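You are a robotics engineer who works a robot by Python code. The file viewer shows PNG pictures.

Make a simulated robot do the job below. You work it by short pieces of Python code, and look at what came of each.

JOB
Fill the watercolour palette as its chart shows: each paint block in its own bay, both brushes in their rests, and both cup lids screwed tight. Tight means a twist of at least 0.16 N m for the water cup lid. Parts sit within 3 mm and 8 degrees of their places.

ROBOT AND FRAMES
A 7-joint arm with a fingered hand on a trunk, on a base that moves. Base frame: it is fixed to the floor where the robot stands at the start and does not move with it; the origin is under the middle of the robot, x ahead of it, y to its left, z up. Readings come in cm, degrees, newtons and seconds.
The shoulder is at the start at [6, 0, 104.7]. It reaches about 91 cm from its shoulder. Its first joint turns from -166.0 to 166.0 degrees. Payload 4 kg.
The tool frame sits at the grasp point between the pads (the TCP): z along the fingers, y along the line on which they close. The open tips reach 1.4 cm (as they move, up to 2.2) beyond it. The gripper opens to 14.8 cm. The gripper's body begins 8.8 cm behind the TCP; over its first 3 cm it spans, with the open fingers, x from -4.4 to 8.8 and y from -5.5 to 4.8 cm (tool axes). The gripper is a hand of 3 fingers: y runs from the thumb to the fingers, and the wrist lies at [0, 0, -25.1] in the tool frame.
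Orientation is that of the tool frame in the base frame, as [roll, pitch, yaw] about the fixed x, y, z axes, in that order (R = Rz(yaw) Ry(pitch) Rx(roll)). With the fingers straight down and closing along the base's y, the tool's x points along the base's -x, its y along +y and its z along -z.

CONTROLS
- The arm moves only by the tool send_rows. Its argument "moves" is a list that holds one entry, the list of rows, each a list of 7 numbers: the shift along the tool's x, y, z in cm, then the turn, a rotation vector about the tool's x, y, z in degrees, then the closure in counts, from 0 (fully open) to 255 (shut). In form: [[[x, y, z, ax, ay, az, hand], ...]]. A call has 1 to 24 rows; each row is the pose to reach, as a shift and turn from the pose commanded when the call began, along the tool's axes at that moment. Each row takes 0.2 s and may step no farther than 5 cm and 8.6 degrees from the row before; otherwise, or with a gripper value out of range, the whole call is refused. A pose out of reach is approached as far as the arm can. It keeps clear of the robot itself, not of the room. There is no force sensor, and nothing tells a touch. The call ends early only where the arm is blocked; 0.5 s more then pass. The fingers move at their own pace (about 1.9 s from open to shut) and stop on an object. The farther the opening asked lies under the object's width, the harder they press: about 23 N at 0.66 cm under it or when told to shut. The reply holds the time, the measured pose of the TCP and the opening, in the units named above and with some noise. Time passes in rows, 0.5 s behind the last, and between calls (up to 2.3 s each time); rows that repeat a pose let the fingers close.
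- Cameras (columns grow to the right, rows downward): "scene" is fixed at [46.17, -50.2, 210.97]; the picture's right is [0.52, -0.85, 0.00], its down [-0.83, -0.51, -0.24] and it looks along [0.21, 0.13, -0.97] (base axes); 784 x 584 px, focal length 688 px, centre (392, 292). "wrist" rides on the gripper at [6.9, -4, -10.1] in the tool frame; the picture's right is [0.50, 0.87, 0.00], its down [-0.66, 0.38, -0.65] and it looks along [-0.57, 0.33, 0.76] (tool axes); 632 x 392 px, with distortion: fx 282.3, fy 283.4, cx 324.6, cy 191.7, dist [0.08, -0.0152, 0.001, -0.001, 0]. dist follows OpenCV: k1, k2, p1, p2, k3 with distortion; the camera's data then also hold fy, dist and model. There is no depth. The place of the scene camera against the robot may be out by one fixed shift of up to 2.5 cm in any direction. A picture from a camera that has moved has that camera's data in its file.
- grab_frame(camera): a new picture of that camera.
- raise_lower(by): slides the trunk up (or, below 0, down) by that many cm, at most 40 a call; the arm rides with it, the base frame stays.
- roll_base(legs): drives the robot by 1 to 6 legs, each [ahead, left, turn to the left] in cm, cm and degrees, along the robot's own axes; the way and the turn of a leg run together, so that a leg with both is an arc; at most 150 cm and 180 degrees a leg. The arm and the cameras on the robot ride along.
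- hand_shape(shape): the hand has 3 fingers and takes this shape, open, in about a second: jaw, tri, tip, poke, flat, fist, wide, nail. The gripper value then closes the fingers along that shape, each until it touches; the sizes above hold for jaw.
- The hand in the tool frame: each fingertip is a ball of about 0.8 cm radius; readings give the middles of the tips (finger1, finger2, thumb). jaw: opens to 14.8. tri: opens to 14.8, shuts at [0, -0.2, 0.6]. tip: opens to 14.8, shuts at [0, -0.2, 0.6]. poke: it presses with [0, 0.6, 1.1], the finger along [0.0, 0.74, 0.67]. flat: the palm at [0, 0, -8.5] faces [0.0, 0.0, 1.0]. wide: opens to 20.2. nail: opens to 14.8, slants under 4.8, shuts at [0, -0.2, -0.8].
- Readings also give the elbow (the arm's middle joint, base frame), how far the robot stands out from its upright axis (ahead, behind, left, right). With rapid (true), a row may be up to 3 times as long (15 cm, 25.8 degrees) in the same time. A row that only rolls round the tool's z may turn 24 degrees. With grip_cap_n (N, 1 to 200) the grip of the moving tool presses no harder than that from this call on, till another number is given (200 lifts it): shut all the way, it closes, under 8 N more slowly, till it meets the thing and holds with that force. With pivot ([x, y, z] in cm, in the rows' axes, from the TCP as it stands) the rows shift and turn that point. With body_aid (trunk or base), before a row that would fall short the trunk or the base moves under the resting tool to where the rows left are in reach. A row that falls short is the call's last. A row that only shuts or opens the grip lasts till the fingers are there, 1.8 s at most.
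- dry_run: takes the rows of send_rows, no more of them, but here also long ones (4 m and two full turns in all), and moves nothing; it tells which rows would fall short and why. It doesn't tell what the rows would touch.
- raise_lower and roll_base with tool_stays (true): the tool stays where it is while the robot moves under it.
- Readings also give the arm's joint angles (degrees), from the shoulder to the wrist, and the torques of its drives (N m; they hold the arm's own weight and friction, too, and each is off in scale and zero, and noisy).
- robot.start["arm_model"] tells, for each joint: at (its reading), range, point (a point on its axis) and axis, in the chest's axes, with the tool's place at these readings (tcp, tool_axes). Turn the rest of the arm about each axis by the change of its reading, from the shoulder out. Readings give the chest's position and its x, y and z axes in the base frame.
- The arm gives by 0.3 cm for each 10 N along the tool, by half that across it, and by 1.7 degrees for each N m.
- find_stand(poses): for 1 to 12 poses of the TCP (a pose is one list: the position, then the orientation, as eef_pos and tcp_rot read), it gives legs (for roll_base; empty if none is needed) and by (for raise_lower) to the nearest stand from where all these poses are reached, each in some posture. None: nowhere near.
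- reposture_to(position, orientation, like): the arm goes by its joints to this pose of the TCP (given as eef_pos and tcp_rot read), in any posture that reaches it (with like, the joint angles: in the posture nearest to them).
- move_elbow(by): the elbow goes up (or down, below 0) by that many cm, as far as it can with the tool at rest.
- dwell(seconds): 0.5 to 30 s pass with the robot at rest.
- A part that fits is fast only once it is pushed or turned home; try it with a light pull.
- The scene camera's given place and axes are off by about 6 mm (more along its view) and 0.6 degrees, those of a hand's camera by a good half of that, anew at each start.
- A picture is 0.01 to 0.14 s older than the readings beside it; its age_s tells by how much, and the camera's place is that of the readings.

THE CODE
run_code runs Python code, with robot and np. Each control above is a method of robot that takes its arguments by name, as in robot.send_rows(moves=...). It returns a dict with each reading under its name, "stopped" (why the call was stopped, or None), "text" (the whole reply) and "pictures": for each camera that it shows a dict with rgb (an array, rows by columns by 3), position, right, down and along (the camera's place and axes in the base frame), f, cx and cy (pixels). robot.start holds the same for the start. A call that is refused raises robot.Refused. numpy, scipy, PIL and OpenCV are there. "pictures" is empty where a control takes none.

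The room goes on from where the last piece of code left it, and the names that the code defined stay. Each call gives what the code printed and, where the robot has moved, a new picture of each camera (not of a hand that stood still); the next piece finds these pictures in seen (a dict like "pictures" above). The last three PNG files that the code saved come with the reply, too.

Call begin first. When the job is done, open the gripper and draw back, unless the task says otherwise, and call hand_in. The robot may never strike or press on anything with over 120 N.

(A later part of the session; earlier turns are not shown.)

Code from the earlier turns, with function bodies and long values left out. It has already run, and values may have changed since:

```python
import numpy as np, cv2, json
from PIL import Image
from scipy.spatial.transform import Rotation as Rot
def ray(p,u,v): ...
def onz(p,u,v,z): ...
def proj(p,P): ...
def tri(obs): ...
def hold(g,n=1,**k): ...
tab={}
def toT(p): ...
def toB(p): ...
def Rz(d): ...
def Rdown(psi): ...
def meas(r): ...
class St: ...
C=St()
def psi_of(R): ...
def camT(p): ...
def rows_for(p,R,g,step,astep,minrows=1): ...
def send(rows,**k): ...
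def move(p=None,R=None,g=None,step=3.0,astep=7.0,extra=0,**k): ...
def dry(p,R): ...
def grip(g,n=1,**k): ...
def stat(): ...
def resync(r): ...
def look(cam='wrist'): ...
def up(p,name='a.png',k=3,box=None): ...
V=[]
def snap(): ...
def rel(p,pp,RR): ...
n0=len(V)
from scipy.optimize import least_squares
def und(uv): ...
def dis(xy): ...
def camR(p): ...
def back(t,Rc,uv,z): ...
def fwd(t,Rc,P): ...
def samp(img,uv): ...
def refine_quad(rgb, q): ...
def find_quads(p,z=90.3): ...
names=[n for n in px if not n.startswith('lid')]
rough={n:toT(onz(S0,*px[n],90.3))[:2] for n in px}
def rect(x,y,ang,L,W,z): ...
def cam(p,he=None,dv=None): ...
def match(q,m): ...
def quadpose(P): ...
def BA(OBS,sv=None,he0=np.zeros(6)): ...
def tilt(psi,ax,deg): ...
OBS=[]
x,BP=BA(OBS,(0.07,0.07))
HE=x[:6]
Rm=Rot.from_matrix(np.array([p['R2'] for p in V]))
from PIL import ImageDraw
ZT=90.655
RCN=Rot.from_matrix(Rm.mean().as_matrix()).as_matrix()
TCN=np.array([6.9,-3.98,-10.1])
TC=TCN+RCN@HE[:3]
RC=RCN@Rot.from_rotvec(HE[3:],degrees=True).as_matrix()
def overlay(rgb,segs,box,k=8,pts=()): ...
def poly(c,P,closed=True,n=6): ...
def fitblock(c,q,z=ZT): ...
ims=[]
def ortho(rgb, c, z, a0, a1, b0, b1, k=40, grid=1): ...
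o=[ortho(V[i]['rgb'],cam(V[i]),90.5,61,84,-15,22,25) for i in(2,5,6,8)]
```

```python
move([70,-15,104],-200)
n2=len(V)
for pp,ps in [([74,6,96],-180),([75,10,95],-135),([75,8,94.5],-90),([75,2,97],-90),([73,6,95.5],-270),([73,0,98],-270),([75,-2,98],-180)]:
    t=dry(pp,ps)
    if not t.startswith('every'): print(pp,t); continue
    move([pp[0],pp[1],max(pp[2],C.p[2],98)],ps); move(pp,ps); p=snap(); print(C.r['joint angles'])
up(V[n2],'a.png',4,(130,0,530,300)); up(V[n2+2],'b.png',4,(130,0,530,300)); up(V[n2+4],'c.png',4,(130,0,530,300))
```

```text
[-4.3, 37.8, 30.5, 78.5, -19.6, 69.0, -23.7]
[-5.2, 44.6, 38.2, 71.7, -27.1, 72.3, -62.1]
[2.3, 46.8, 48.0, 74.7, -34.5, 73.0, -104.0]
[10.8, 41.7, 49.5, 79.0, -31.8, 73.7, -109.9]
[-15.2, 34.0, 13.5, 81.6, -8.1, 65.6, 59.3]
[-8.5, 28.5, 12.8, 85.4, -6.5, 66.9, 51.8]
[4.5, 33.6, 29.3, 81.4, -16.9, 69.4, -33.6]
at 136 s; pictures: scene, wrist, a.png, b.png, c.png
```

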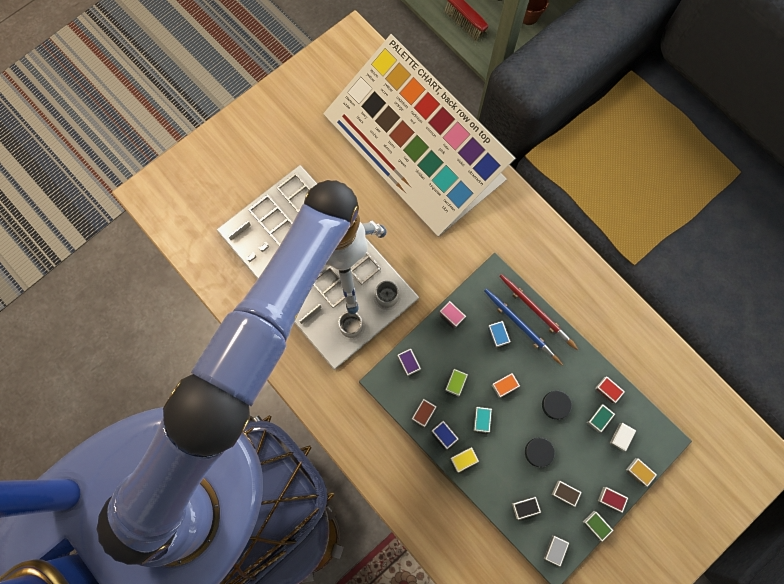

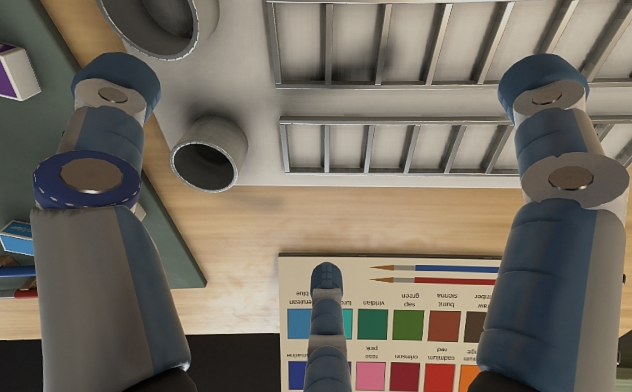

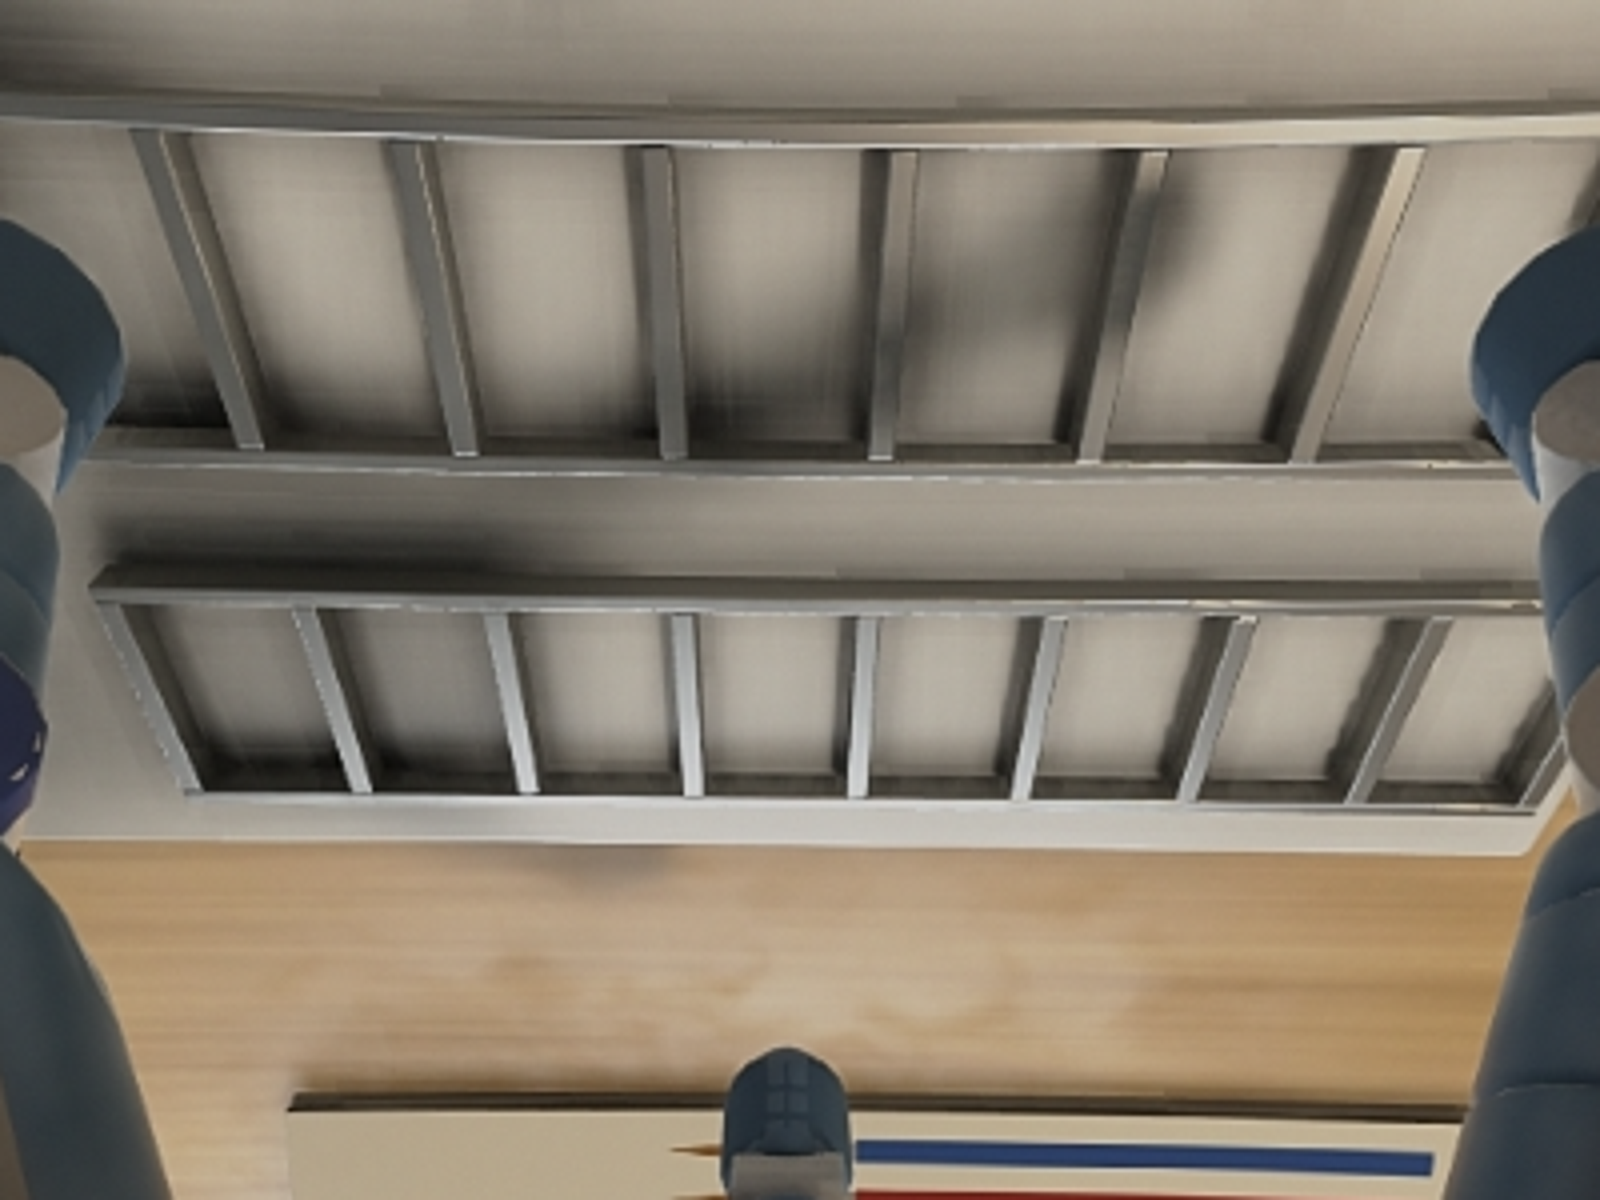

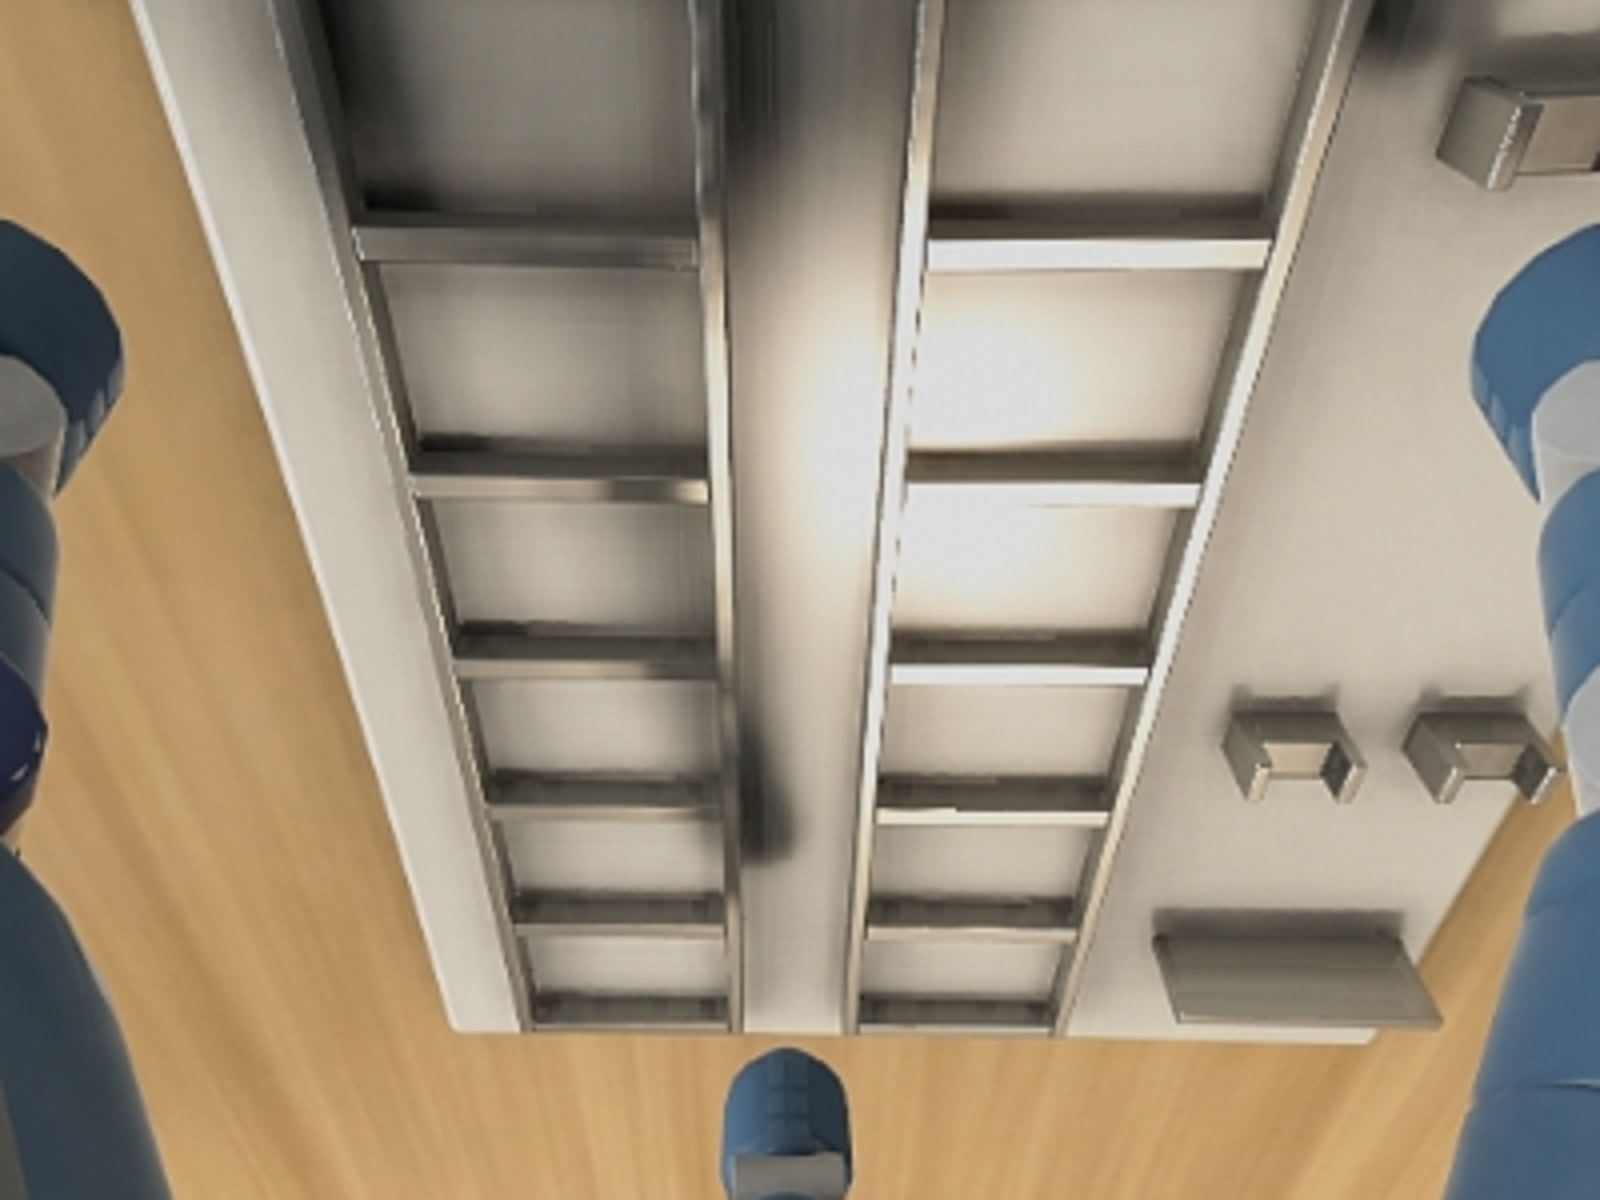

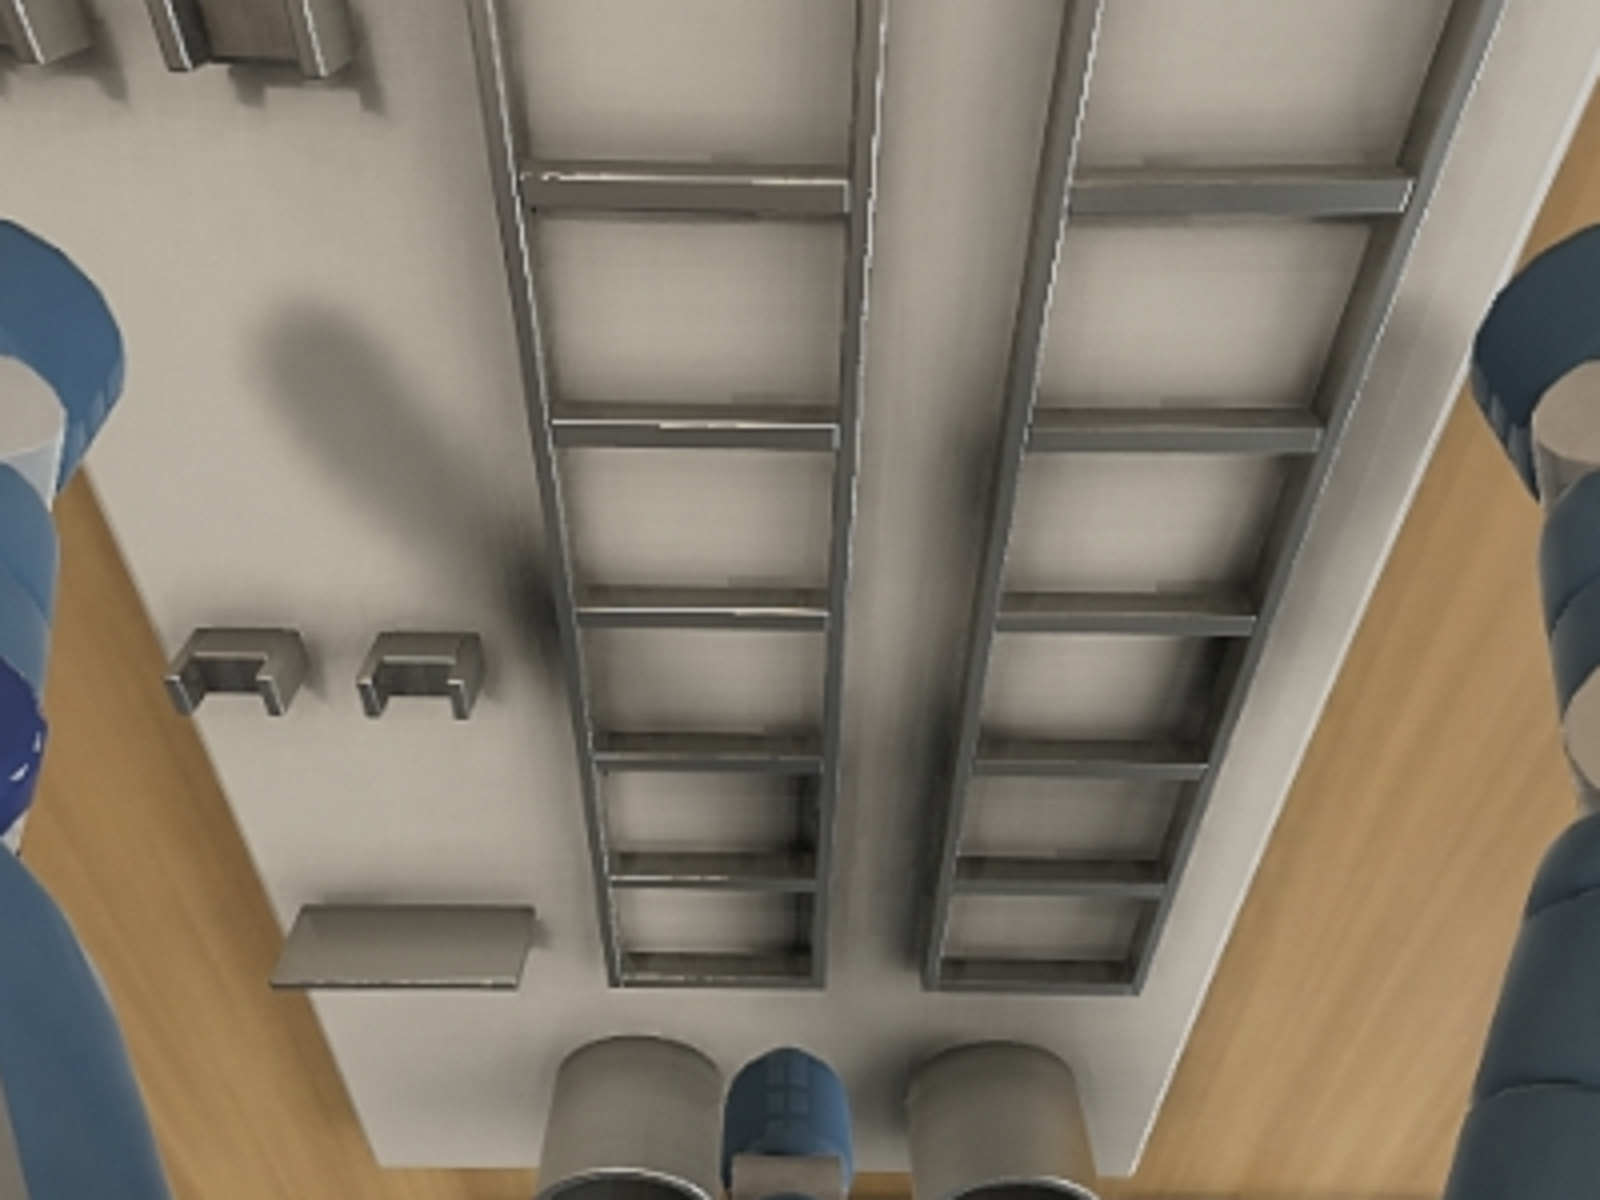

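```python
def cv_(X,Y,x0=130,y0=0,k=4): return (x0+(X+.5)/k-.5,y0+(Y+.5)/k-.5)
M=[] # view,row(0 front,1 back),k,side(-1 front end,+1 back end),uv
for k,a,b in zip(range(1,7),[(145,131),(405,142),(655,149),(902,152),(1153,152),(1410,149)],[(250,448),(464,455),(675,459),(881,461),(1088,462),(1300,462)]): M+=[(n2,0,k,-1,cv_(*a)),(n2,0,k,1,cv_(*b))]
for k,a,b in zip(range(8),[(110,601),(305,607),(497,611),(683,615),(866,617),(1054,619),(1245,620),(1440,620)],[(192,791),(362,792),(529,793),(694,795),(857,797),(1020,798),(1186,801),(1356,803)]): M+=[(n2,1,k,-1,cv_(*a)),(n2,1,k,1,cv_(*b))]
for k,a,b in zip(range(8,2,-1),[(535,1027),(516,930),(490,811),(455,667),(412,486),(354,243)],[(728,1029),(724,932),(720,814),(715,672),(707,491),(697,253)]): M+=[(n2+2,1,k,1,cv_(*a)),(n2+2,1,k,-1,cv_(*b))]
for k,a,b in zip(range(3,9),[(928,254),(906,493),(890,674),(877,816),(867,932),(860,1029)],[(1268,254),(1197,494),(1147,675),(1107,819),(1076,935),(1050,1032)]): M+=[(n2+2,0,k,1,cv_(*a)),(n2+2,0,k,-1,cv_(*b))]
for k,a,b in zip(range(6),[(622,982),(611,882),(596,762),(578,617),(553,434),(523,191)],[(812,985),(816,886),(821,765),(828,620),(836,436),(848,197)]): M+=[(n2+4,0,k,-1,cv_(*a)),(n2+4,0,k,1,cv_(*b))]
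for k,a,b in zip(range(6),[(938,986),(955,888),(974,769),(997,622),(1029,438),(1071,198)],[(1128,989),(1163,891),(1204,772),(1254,626),(1319,440),(1411,194)]): M+=[(n2+4,1,k,-1,cv_(*a)),(n2+4,1,k,1,cv_(*b))]
vs=[n2,n2+2,n2+4]
def f(x):
    a0,b0,yaw,pit,Li,rp,z=x[:7]; D=x[7:].reshape(-1,6); out=[]
    cs={i:cam(V[i],HE,D[j]) for j,i in enumerate(vs)}
    for i,row,k,sd,uv in M:
        P=np.array([a0,b0,z])+Rz(yaw)@np.array([row*rp+sd*Li/2,k*pit,0]); out.append(fwd(*cs[i],P)[0]-uv)
    out.append((D/0.07).ravel()*0.3)
    return np.concatenate(out)
R_=least_squares(f,np.r_[71.3,-4.7,0,3.05,4.1,6.5,90,np.zeros(18)],loss='soft_l1',f_scale=0.4)
print(R_.x[:7].round(3),R_.fun[:-18].std(),np.sqrt(np.diag(np.linalg.inv(R_.jac.T@R_.jac))*0.09)[:7].round(3)); print(R_.x[7:].reshape(-1,6).round(2))
DV={i:R_.x[7:].reshape(-1,6)[j] for j,i in enumerate(vs)}; PG=R_.x[:7]
o=[ortho(V[i]['rgb'],cam(V[i],HE,DV[i]),PG[6],62,82,1,17,45) for i in vs]
Image.fromarray(np.hstack(o)).save('a.png')
```

```text
[71.278 -4.967 -0.249  3.103  4.053  6.813 89.872] 0.2517234386551829 [0.054 0.082 0.051 0.019 0.025 0.041 0.102]
[[-0.03 -0.    0.02 -0.04  0.06  0.05]
 [-0.05  0.01 -0.04 -0.01 -0.01  0.01]
 [ 0.11 -0.01  0.01  0.03 -0.03 -0.04]]
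at 136 s; pictures: none, as the robot has not moved
```

View /workdir/runs/start0/a.png

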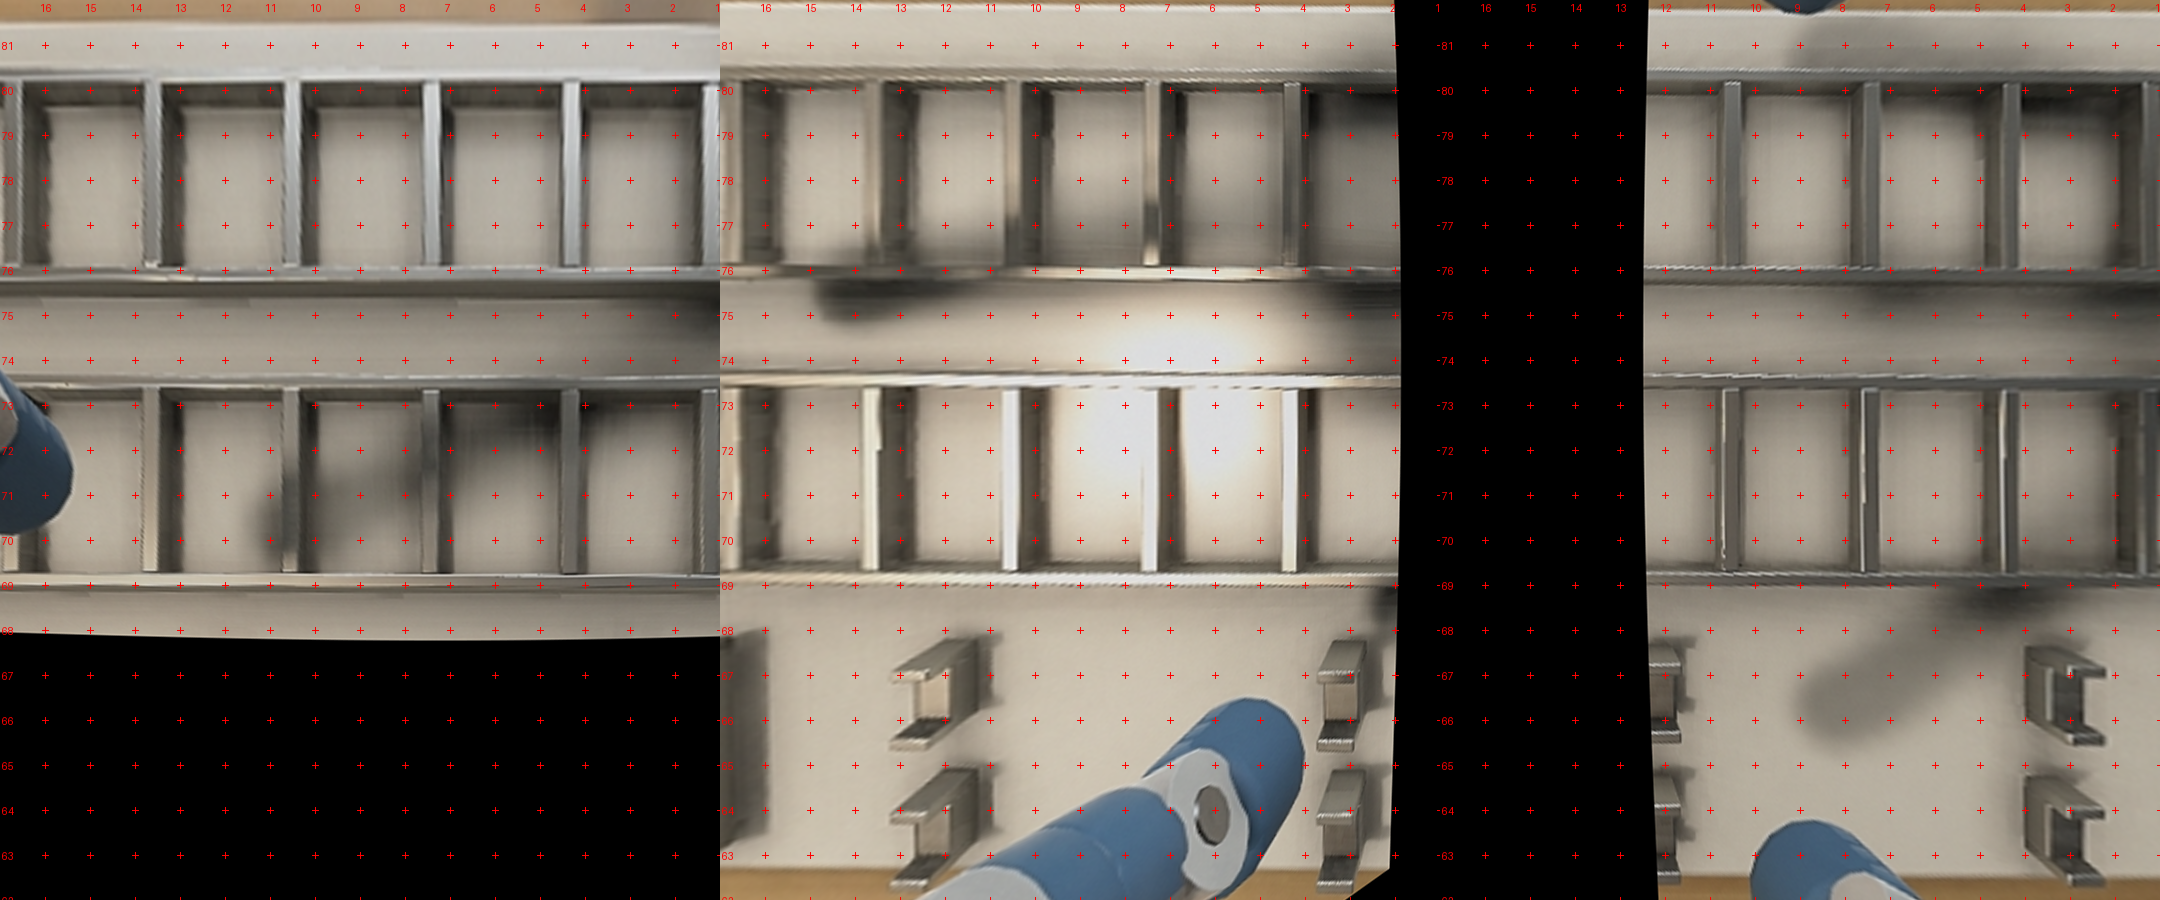

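```python
def rayT(uv): 
    d=RC@np.r_[und([uv])[0],1]; return d/np.linalg.norm(d)
e1=np.array([0.866,0.5,0]); nrm=np.array([0.5,-0.866,0])
for nm,uv,off in [('distal j',(449,130),0.8),('mid j',(524,180),1.0),('distal 190',(426,137),0.8),('mid 190',(499,181),1.0)]:
    d=rayT(uv); t=(off-TC@nrm)/(d@nrm); P=TC+t*d; print(nm,'r',(P@e1).round(2),'z',P[2].round(2))
ims=[]
for g in(150,170):
    rr=tab['jaw',g]; rgb=rr['pictures']['wrist']['rgb'] if 'wrist' in rr['pictures'] else None
    if rgb is None: continue
    segs=[]
    for tp in rr['fingertips']:
        tp=np.array(tp); d=tp-TC; d/=np.linalg.norm(d); u=np.cross(d,[0,0,1.]);u/=np.linalg.norm(u); v=np.cross(d,u); th=np.linspace(0,2*np.pi,30)
        segs.append((fwd(TC,RC,tp+0.8*(np.cos(th)[:,None]*u+np.sin(th)[:,None]*v)),'red'))
    ims.append(np.array(overlay(rgb,segs,(180,90,500,270),5)))
if ims: Image.fromarray(np.vstack(ims)).save('b.png')
def tri2(obs):
    A=np.zeros((3,3));b=np.zeros(3);rs=[]
    for c,uv in obs:
        d=c[1]@np.r_[und([uv])[0],1]; d/=np.linalg.norm(d); M=np.eye(3)-np.outer(d,d);A+=M;b+=M@c[0];rs.append((c[0],M))
    X=np.linalg.solve(A,b); return X.round(2),np.round([np.linalg.norm(M@(X-o)) for o,M in rs],2)
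cA=cam(V[n2+2],HE,DV[n2+2]); cB=cam(V[n2+4],HE,DV[n2+4]); cF=cam(V[n2],HE,DV[n2])
print('back cradle b=3, back prong top',tri2([(cA,cv_(1505,150)),(cB,cv_(460,700))]))
print('back cradle b=12, back prong top',tri2([(cA,cv_(1258,785)),(cB,cv_(310,35))]))
for z in(89.3,89.4):
    print(z,'cradle base',back(*cA,[cv_(1235,712),cv_(1335,712),cv_(1418,712),cv_(1522,712)],z).round(2).tolist(),back(*cB,[cv_(478,634),cv_(380,633),cv_(298,630),cv_(197,628)],z).round(2).tolist())
    print('stop base',back(*cA,[cv_(1157,935),cv_(1398,935)],z).round(2).tolist(),back(*cB,[cv_(533,907),cv_(302,905)],z).round(2).tolist())
for z in(91,91.3,91.6):
    print(z,'stop top',back(*cA,[cv_(1180,1022),cv_(1440,1026)],z).round(2).tolist(),back(*cB,[cv_(518,988),cv_(272,986)],z).round(2).tolist())
```

```text
distal j r 5.29 z -1.02
mid j r 5.99 z -4.43
distal 190 r 4.54 z -0.84
mid 190 r 5.55 z -4.2
back cradle b=3, back prong top (array([67.38,  3.18, 90.56]), array([0.03, 0.03]))
back cradle b=12, back prong top (array([67.44, 12.17, 90.63]), array([0.03, 0.03]))
89.3 cradle base [[67.49, 11.73, 89.3], [65.87, 11.73, 89.3], [64.55, 11.72, 89.3], [62.91, 11.71, 89.3]] [[67.46, 3.59, 89.3], [65.82, 3.58, 89.3], [64.48, 3.61, 89.3], [62.84, 3.62, 89.3]]
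stop base [[67.53, 17.41, 89.3], [62.9, 17.29, 89.3]] [[67.45, -3.25, 89.3], [62.72, -3.22, 89.3]]
89.4 cradle base [[67.54, 11.65, 89.4], [65.93, 11.65, 89.4], [64.62, 11.64, 89.4], [62.99, 11.63, 89.4]] [[67.49, 3.66, 89.4], [65.86, 3.65, 89.4], [64.53, 3.68, 89.4], [62.9, 3.69, 89.4]]
stop base [[67.58, 17.29, 89.4], [62.98, 17.18, 89.4]] [[67.48, -3.13, 89.4], [62.79, -3.11, 89.4]]
91 stop top [[67.41, 17.92, 91.0], [62.62, 17.88, 91.0]] [[67.39, -3.75, 91.0], [62.59, -3.69, 91.0]]
91.3 stop top [[67.58, 17.52, 91.3], [62.9, 17.47, 91.3]] [[67.5, -3.36, 91.3], [62.8, -3.31, 91.3]]
91.6 stop top [[67.75, 17.11, 91.6], [63.18, 17.07, 91.6]] [[67.61, -2.97, 91.6], [63.01, -2.92, 91.6]]
at 136 s; pictures: none, as the robot has not moved
```

```python
ZM=ZT-1.57; ZW=PG[6]; ZF=89.35
BLK={n:np.array(BP[n]) for n in BP}
for n,v in dict(ochre=(90.2,-62.0,-84.1),red=(96.25,-48.5,-83.3),viridian=(91.45,-51.0,8.6)).items(): BLK[n]=np.array(v)
for n,a in dict(white=15,crimson=-70,sap=84,grey=22).items(): BLK[n]=np.r_[rough[n]+[-0.25,0.8],a]
LID={n:rough[n]+[-0.3,0.9] for n in('lidA','lidB')}
def rg(g): return np.interp(g,[0,60,120,150,170,190,210,230,255],[8.2,6.43,4.66,3.8,3.25,2.67,2.07,1.42,0.55])
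FD=[np.array([0.866025,0.5,0]),np.array([-0.866025,0.5,0]),np.array([0,-1.,0])]
UD=np.array([0.866025,-0.5,0]); VD=np.array([0.5,0.866025,0])
def fing_pts(p,R,g):
    r=rg(g); dj=np.interp(r,[1,2.67,3.8,8.2],[3.0,4.54,5.29,8.3]); dz=np.interp(r,[1,2.67,3.8,8.2],[-0.5,-0.84,-1.02,-1.6]); mj=np.interp(r,[1,2.67,3.8,8.2],[4.6,5.55,5.99,7])
    out=[]
    for e in FD:
        A=e*r+[0,0,0.6];B=e*dj+[0,0,dz];D=e*mj+[0,0,-4.4]
        pts=[np.r_[p+R@(A+(B-A)*t),0.8+0.12*t*t] for t in np.linspace(0,1,9)]+[np.r_[p+R@(B+(D-B)*t),0.92+0.2*t] for t in np.linspace(0.15,1,7)]
        out.append(np.array(pts))
    return out
def dbox(P,x,y,ang,L,W,z0,z1):
    q=(P-[x,y,(z0+z1)/2])@Rz(ang); d=np.abs(q)-[L/2,W/2,(z1-z0)/2]
    return np.linalg.norm(np.maximum(d,0),axis=1)+np.minimum(d.max(1),0)
def dcyl(P,x,y,r,z1):
    d=np.c_[np.hypot(P[:,0]-x,P[:,1]-y)-r,P[:,2]-z1]; return np.linalg.norm(np.maximum(d,0),axis=1)+np.minimum(d.max(1),0)
def pal(a,b,z=None): return np.array([PG[0],PG[1],ZW if z is None else z])+Rz(PG[2])@np.array([a,b,0])
def bay(row,k): return pal(row*PG[5],(k+.5)*PG[3])
BZ={n:ZT for n in BLK}
CUPS=[(69.5,-9.4),(78.2,-9.4)]
BR=[(92.3,-31.8,91,20,1.8),(95.2,-31.8,91,20,1.8)]
def obst(P,skip=()):
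    D={}
    for n,b in BLK.items():
        if n not in skip: D[n]=dbox(P,*b,4,2.6,BZ[n]-1.57,BZ[n])
    for n,c in LID.items():
        if n not in skip: D[n]=dcyl(P,*c,2.55,91.0)
    for i,b in enumerate(BR):
        if 'brush%d'%i not in skip: D['brush%d'%i]=dbox(P,b[0],b[1],b[2],b[3],b[4],89,91)
    D['mat']=P[:,2]-ZM
    for i,c in enumerate(CUPS): D['cup%d'%i]=dcyl(P,*c,2.2,93.8)
    for i,b in enumerate((-3.35,17.5)): D['stop%d'%i]=dbox(P,65.17,b,0,4.7,0.3,89,91.35)
    for b in(3.2,12.1):
        for a in(66.67,63.7): D['crad%g,%g'%(a,b)]=dbox(P,a,b,0,1.64,0.8,89,90.62)
    for row in(0,1):
        c=pal(row*PG[5],4*PG[3]); D['row%d'%row]=dbox(P,c[0],c[1],PG[2],4.8,8*PG[3]+0.38,89,ZW)
    return D
def clear(p,R,g,skip=(),n=3):
    F=np.vstack(fing_pts(np.asarray(p,float),R,g)); D=obst(F[:,:3],skip)
    return sorted([(round(float((d-F[:,3]).min()),2),k) for k,d in D.items()])[:n]
def pinch_pose(b,psi,off=0,depth=0.35,tl=0,ztop=ZT):
    R=tilt(psi,[0,1,0],tl); u=Rz(psi)@np.array([1.,0,0])
    pin=np.array([b[0],b[1],ztop-depth])+u*off
    return pin-R@(UD*1.615+[0,0,0.6]),R
def wrap(psi): return (psi+410)%360-410
for n in BLK:
    for sgn in(90,-90):
        psi=wrap(BLK[n][2]+sgn); print(n,round(psi),clear(*pinch_pose(BLK[n],psi),152,(n,'mat'),2),end=' | ')
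    print()
move([70,-20,102],-140)
p_,R_=pinch_pose(BLK['lemon'],wrap(BLK['lemon'][2]-90))
print(dry(p_,R_)); move(p_+[0,0,7],R_,g=152); stat(); up(snap())
```

```text
black -295 [(0.27, 'umber'), (0.42, 'mat')] | black -115 [(0.42, 'mat'), (0.99, 'umber')] | 
cerulean -203 [(-0.9, 'brush0'), (-0.38, 'brush1')] | cerulean -383 [(-0.0, 'brush0'), (0.42, 'mat')] | 
lemon -285 [(0.42, 'mat'), (1.26, 'turq')] | lemon -105 [(-0.99, 'ultra'), (0.42, 'mat')] | 
lime -244 [(0.42, 'mat'), (0.71, 'orange')] | lime -64 [(-0.04, 'violet'), (0.42, 'mat')] | 
orange -282 [(0.42, 'mat'), (1.9, 'turq')] | orange -102 [(0.42, 'mat'), (0.67, 'turq')] | 
pink -356 [(0.42, 'mat'), (1.87, 'cerulean')] | pink -176 [(0.42, 'mat'), (1.2, 'brush0')] | 
sienna -252 [(-0.69, 'ultra'), (0.42, 'mat')] | sienna -72 [(0.42, 'mat'), (0.57, 'lime')] | 
turq -228 [(0.42, 'mat'), (0.44, 'lemon')] | turq -408 [(0.42, 'mat'), (0.52, 'ultra')] | 
ultra -181 [(-0.63, 'sienna'), (-0.53, 'lemon')] | ultra -361 [(-0.39, 'sienna'), (-0.35, 'lemon')] | 
umber -339 [(0.42, 'mat'), (0.62, 'grey')] | umber -159 [(0.41, 'sap'), (0.42, 'mat')] | 
violet -195 [(0.42, 'mat'), (1.82, 'sienna')] | violet -375 [(0.42, 'mat'), (2.22, 'sienna')] | 
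ochre -354 [(-0.95, 'crimson'), (-0.21, 'white')] | ochre -174 [(0.42, 'mat'), (0.51, 'white')] | 
red -353 [(-0.17, 'viridian'), (0.42, 'mat')] | red -173 [(0.42, 'mat'), (1.55, 'brush1')] | 
viridian -261 [(-1.15, 'white'), (-0.6, 'red')] | viridian -81 [(-0.5, 'red'), (0.12, 'lidA')] | 
white -255 [(0.42, 'mat'), (1.16, 'ochre')] | white -75 [(-1.15, 'viridian'), (0.42, 'mat')] | 
crimson -340 [(-1.15, 'sap'), (0.42, 'mat')] | crimson -160 [(-0.64, 'ochre'), (0.42, 'mat')] | 
sap -186 [(-0.99, 'crimson'), (0.21, 'umber')] | sap -366 [(-0.31, 'grey'), (0.42, 'mat')] | 
grey -248 [(0.42, 'mat'), (2.54, 'umber')] | grey -68 [(0.42, 'mat'), (1.35, 'black')] | 
every row is in reach
fingertips at the last pose, as now bent (base frame): [[45.9, -57.6, 90.2], [58.4, -51.0, 90.2], [57.9, -65.2, 90.2]]
t 139.6 cmd [ 69.09 -39.06  97.9 ] -104.7 meas [ 69.01 -39.13  97.74] -104.6 zaxis [ 0.002  0.    -1.   ] open 5.78 q [54.9, 33.3, 39.0, 85.4, -21.7, 68.9, -148.3]
at 140 s; pictures: scene, wrist, a.png
```

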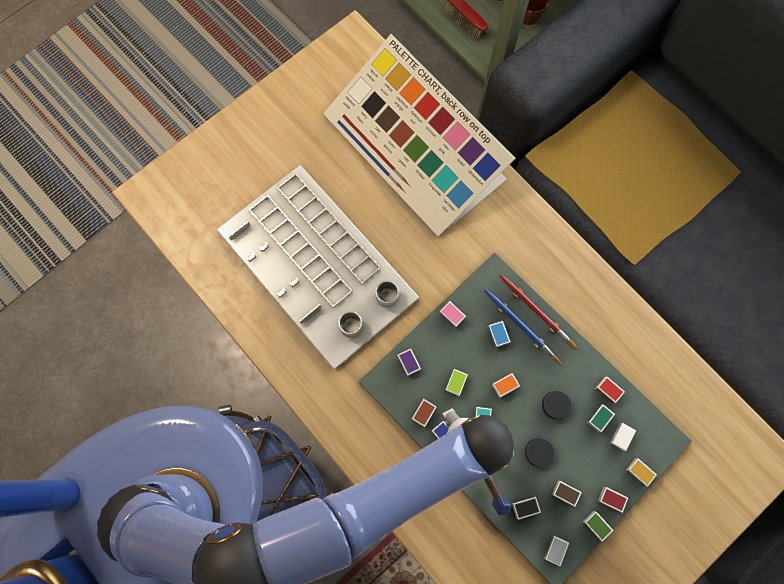

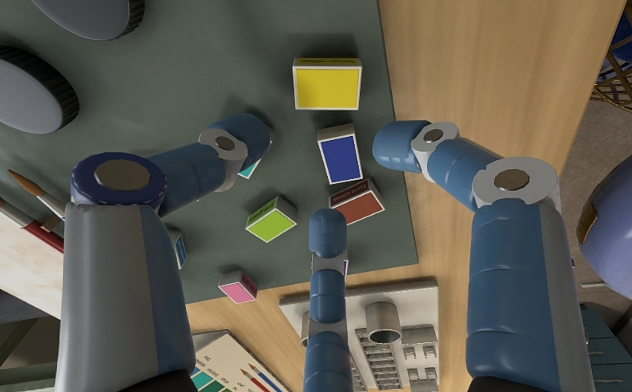

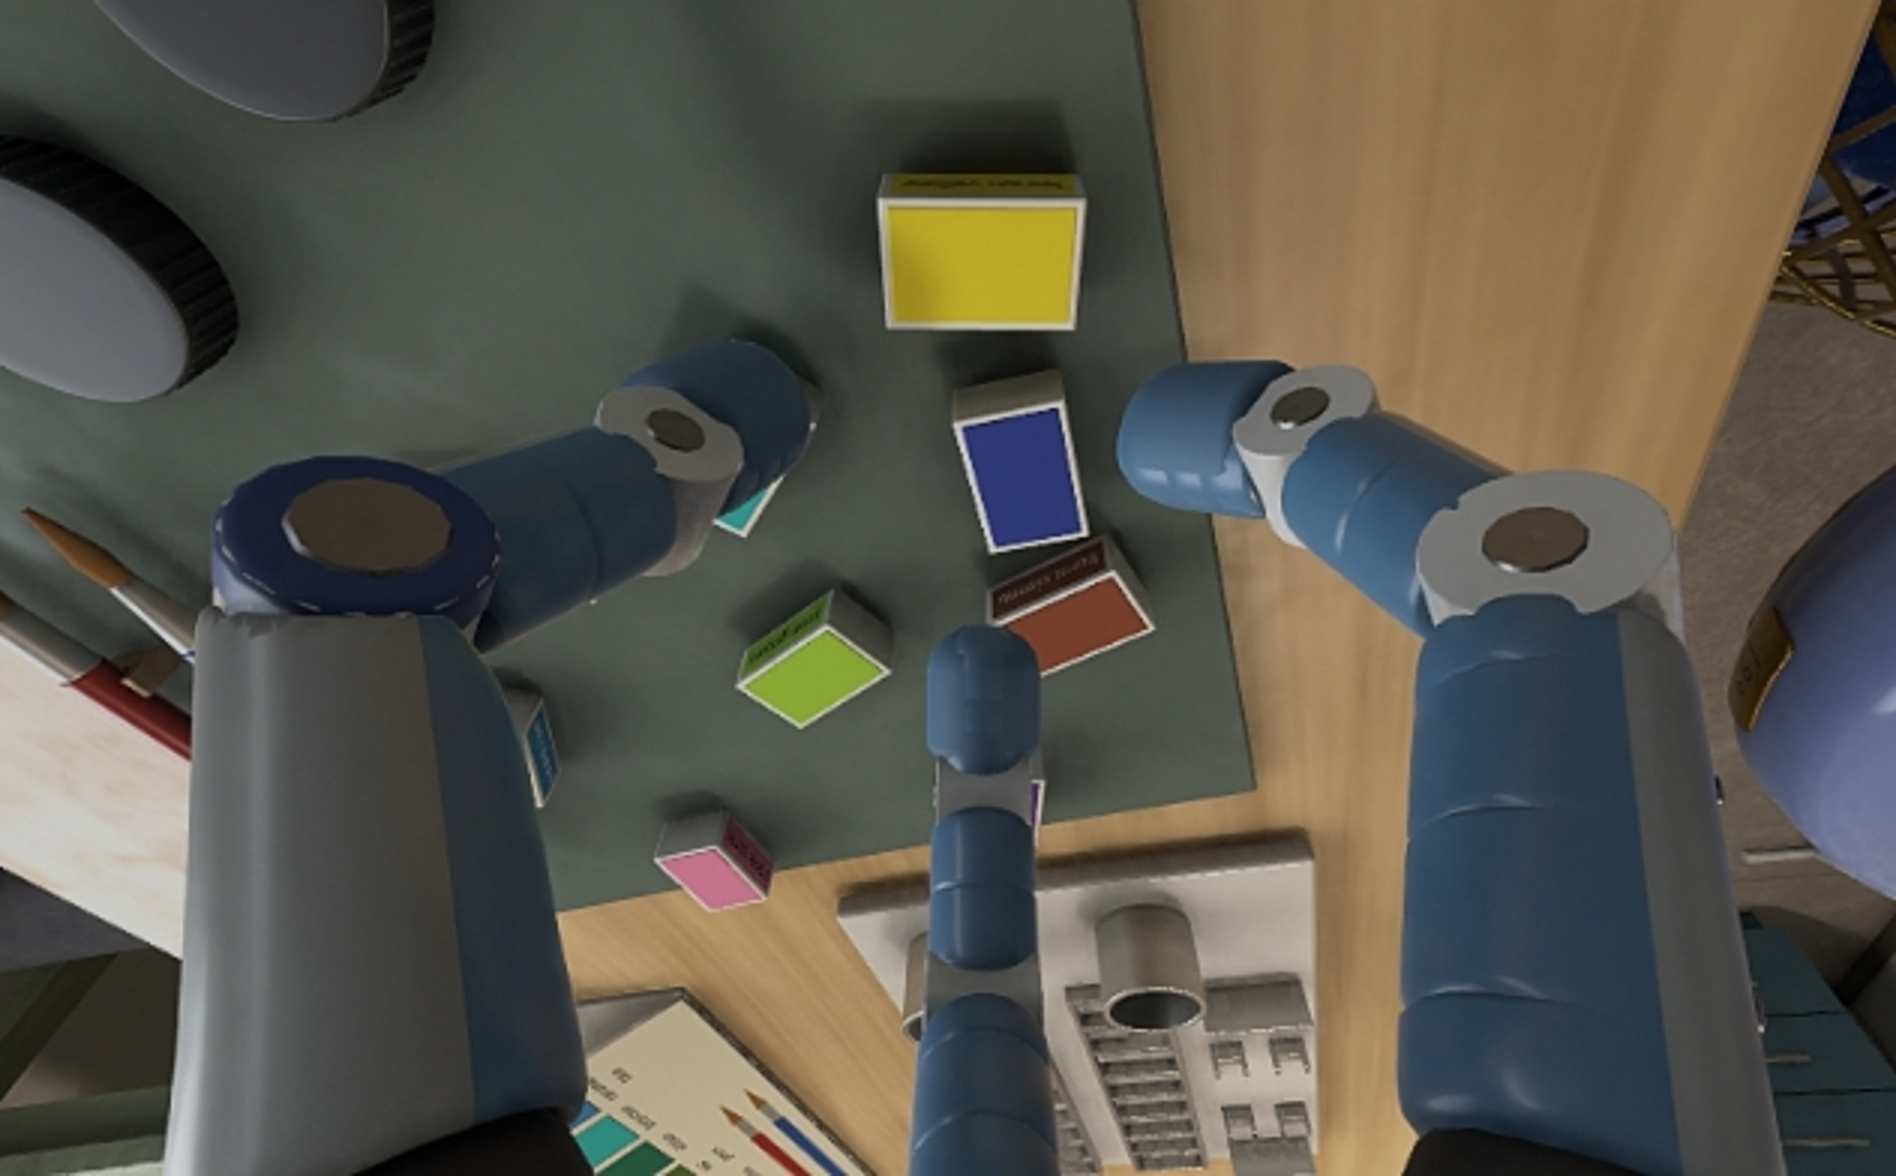

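```python
print(C.r['fingertips'])
def turn_to(psi,p=None,**k):
    # go round by explicit yaw steps (no short cut through the wrist's stop)
    cur=wrap(psi_of(C.R)); p0=C.p.copy(); p=p0 if p is None else np.asarray(p,float)
    n=int(np.ceil(abs(psi-cur)/120)) or 1
    for i in range(1,n+1): move(p0+(p-p0)*i/n,cur+(psi-cur)*i/n,astep=8.4,**k)
psi=wrap(BLK['lemon'][2]+90)
p_,R_=pinch_pose(BLK['lemon'],psi)
turn_to(psi,p_+[0,0,7]); stat(); print(C.r['fingertips']); up(snap())
```

```text
[[2.83, 1.6, 0.53], [-2.83, 1.62, 0.52], [0.0, -3.79, 0.49]]
t 144.9 cmd [ 68.27 -42.18  97.9 ] 75.3 meas [ 68.08 -42.2   97.78] 75.2 zaxis [ 0.002  0.002 -1.   ] open 5.92 q [32.7, 29.8, 0.9, 82.9, -0.3, 67.2, 12.8]
[[3.35, 1.9, 0.62], [-3.25, 1.91, 0.63], [-0.05, -3.77, 0.63]]
at 145 s; pictures: scene, wrist, a.png
```

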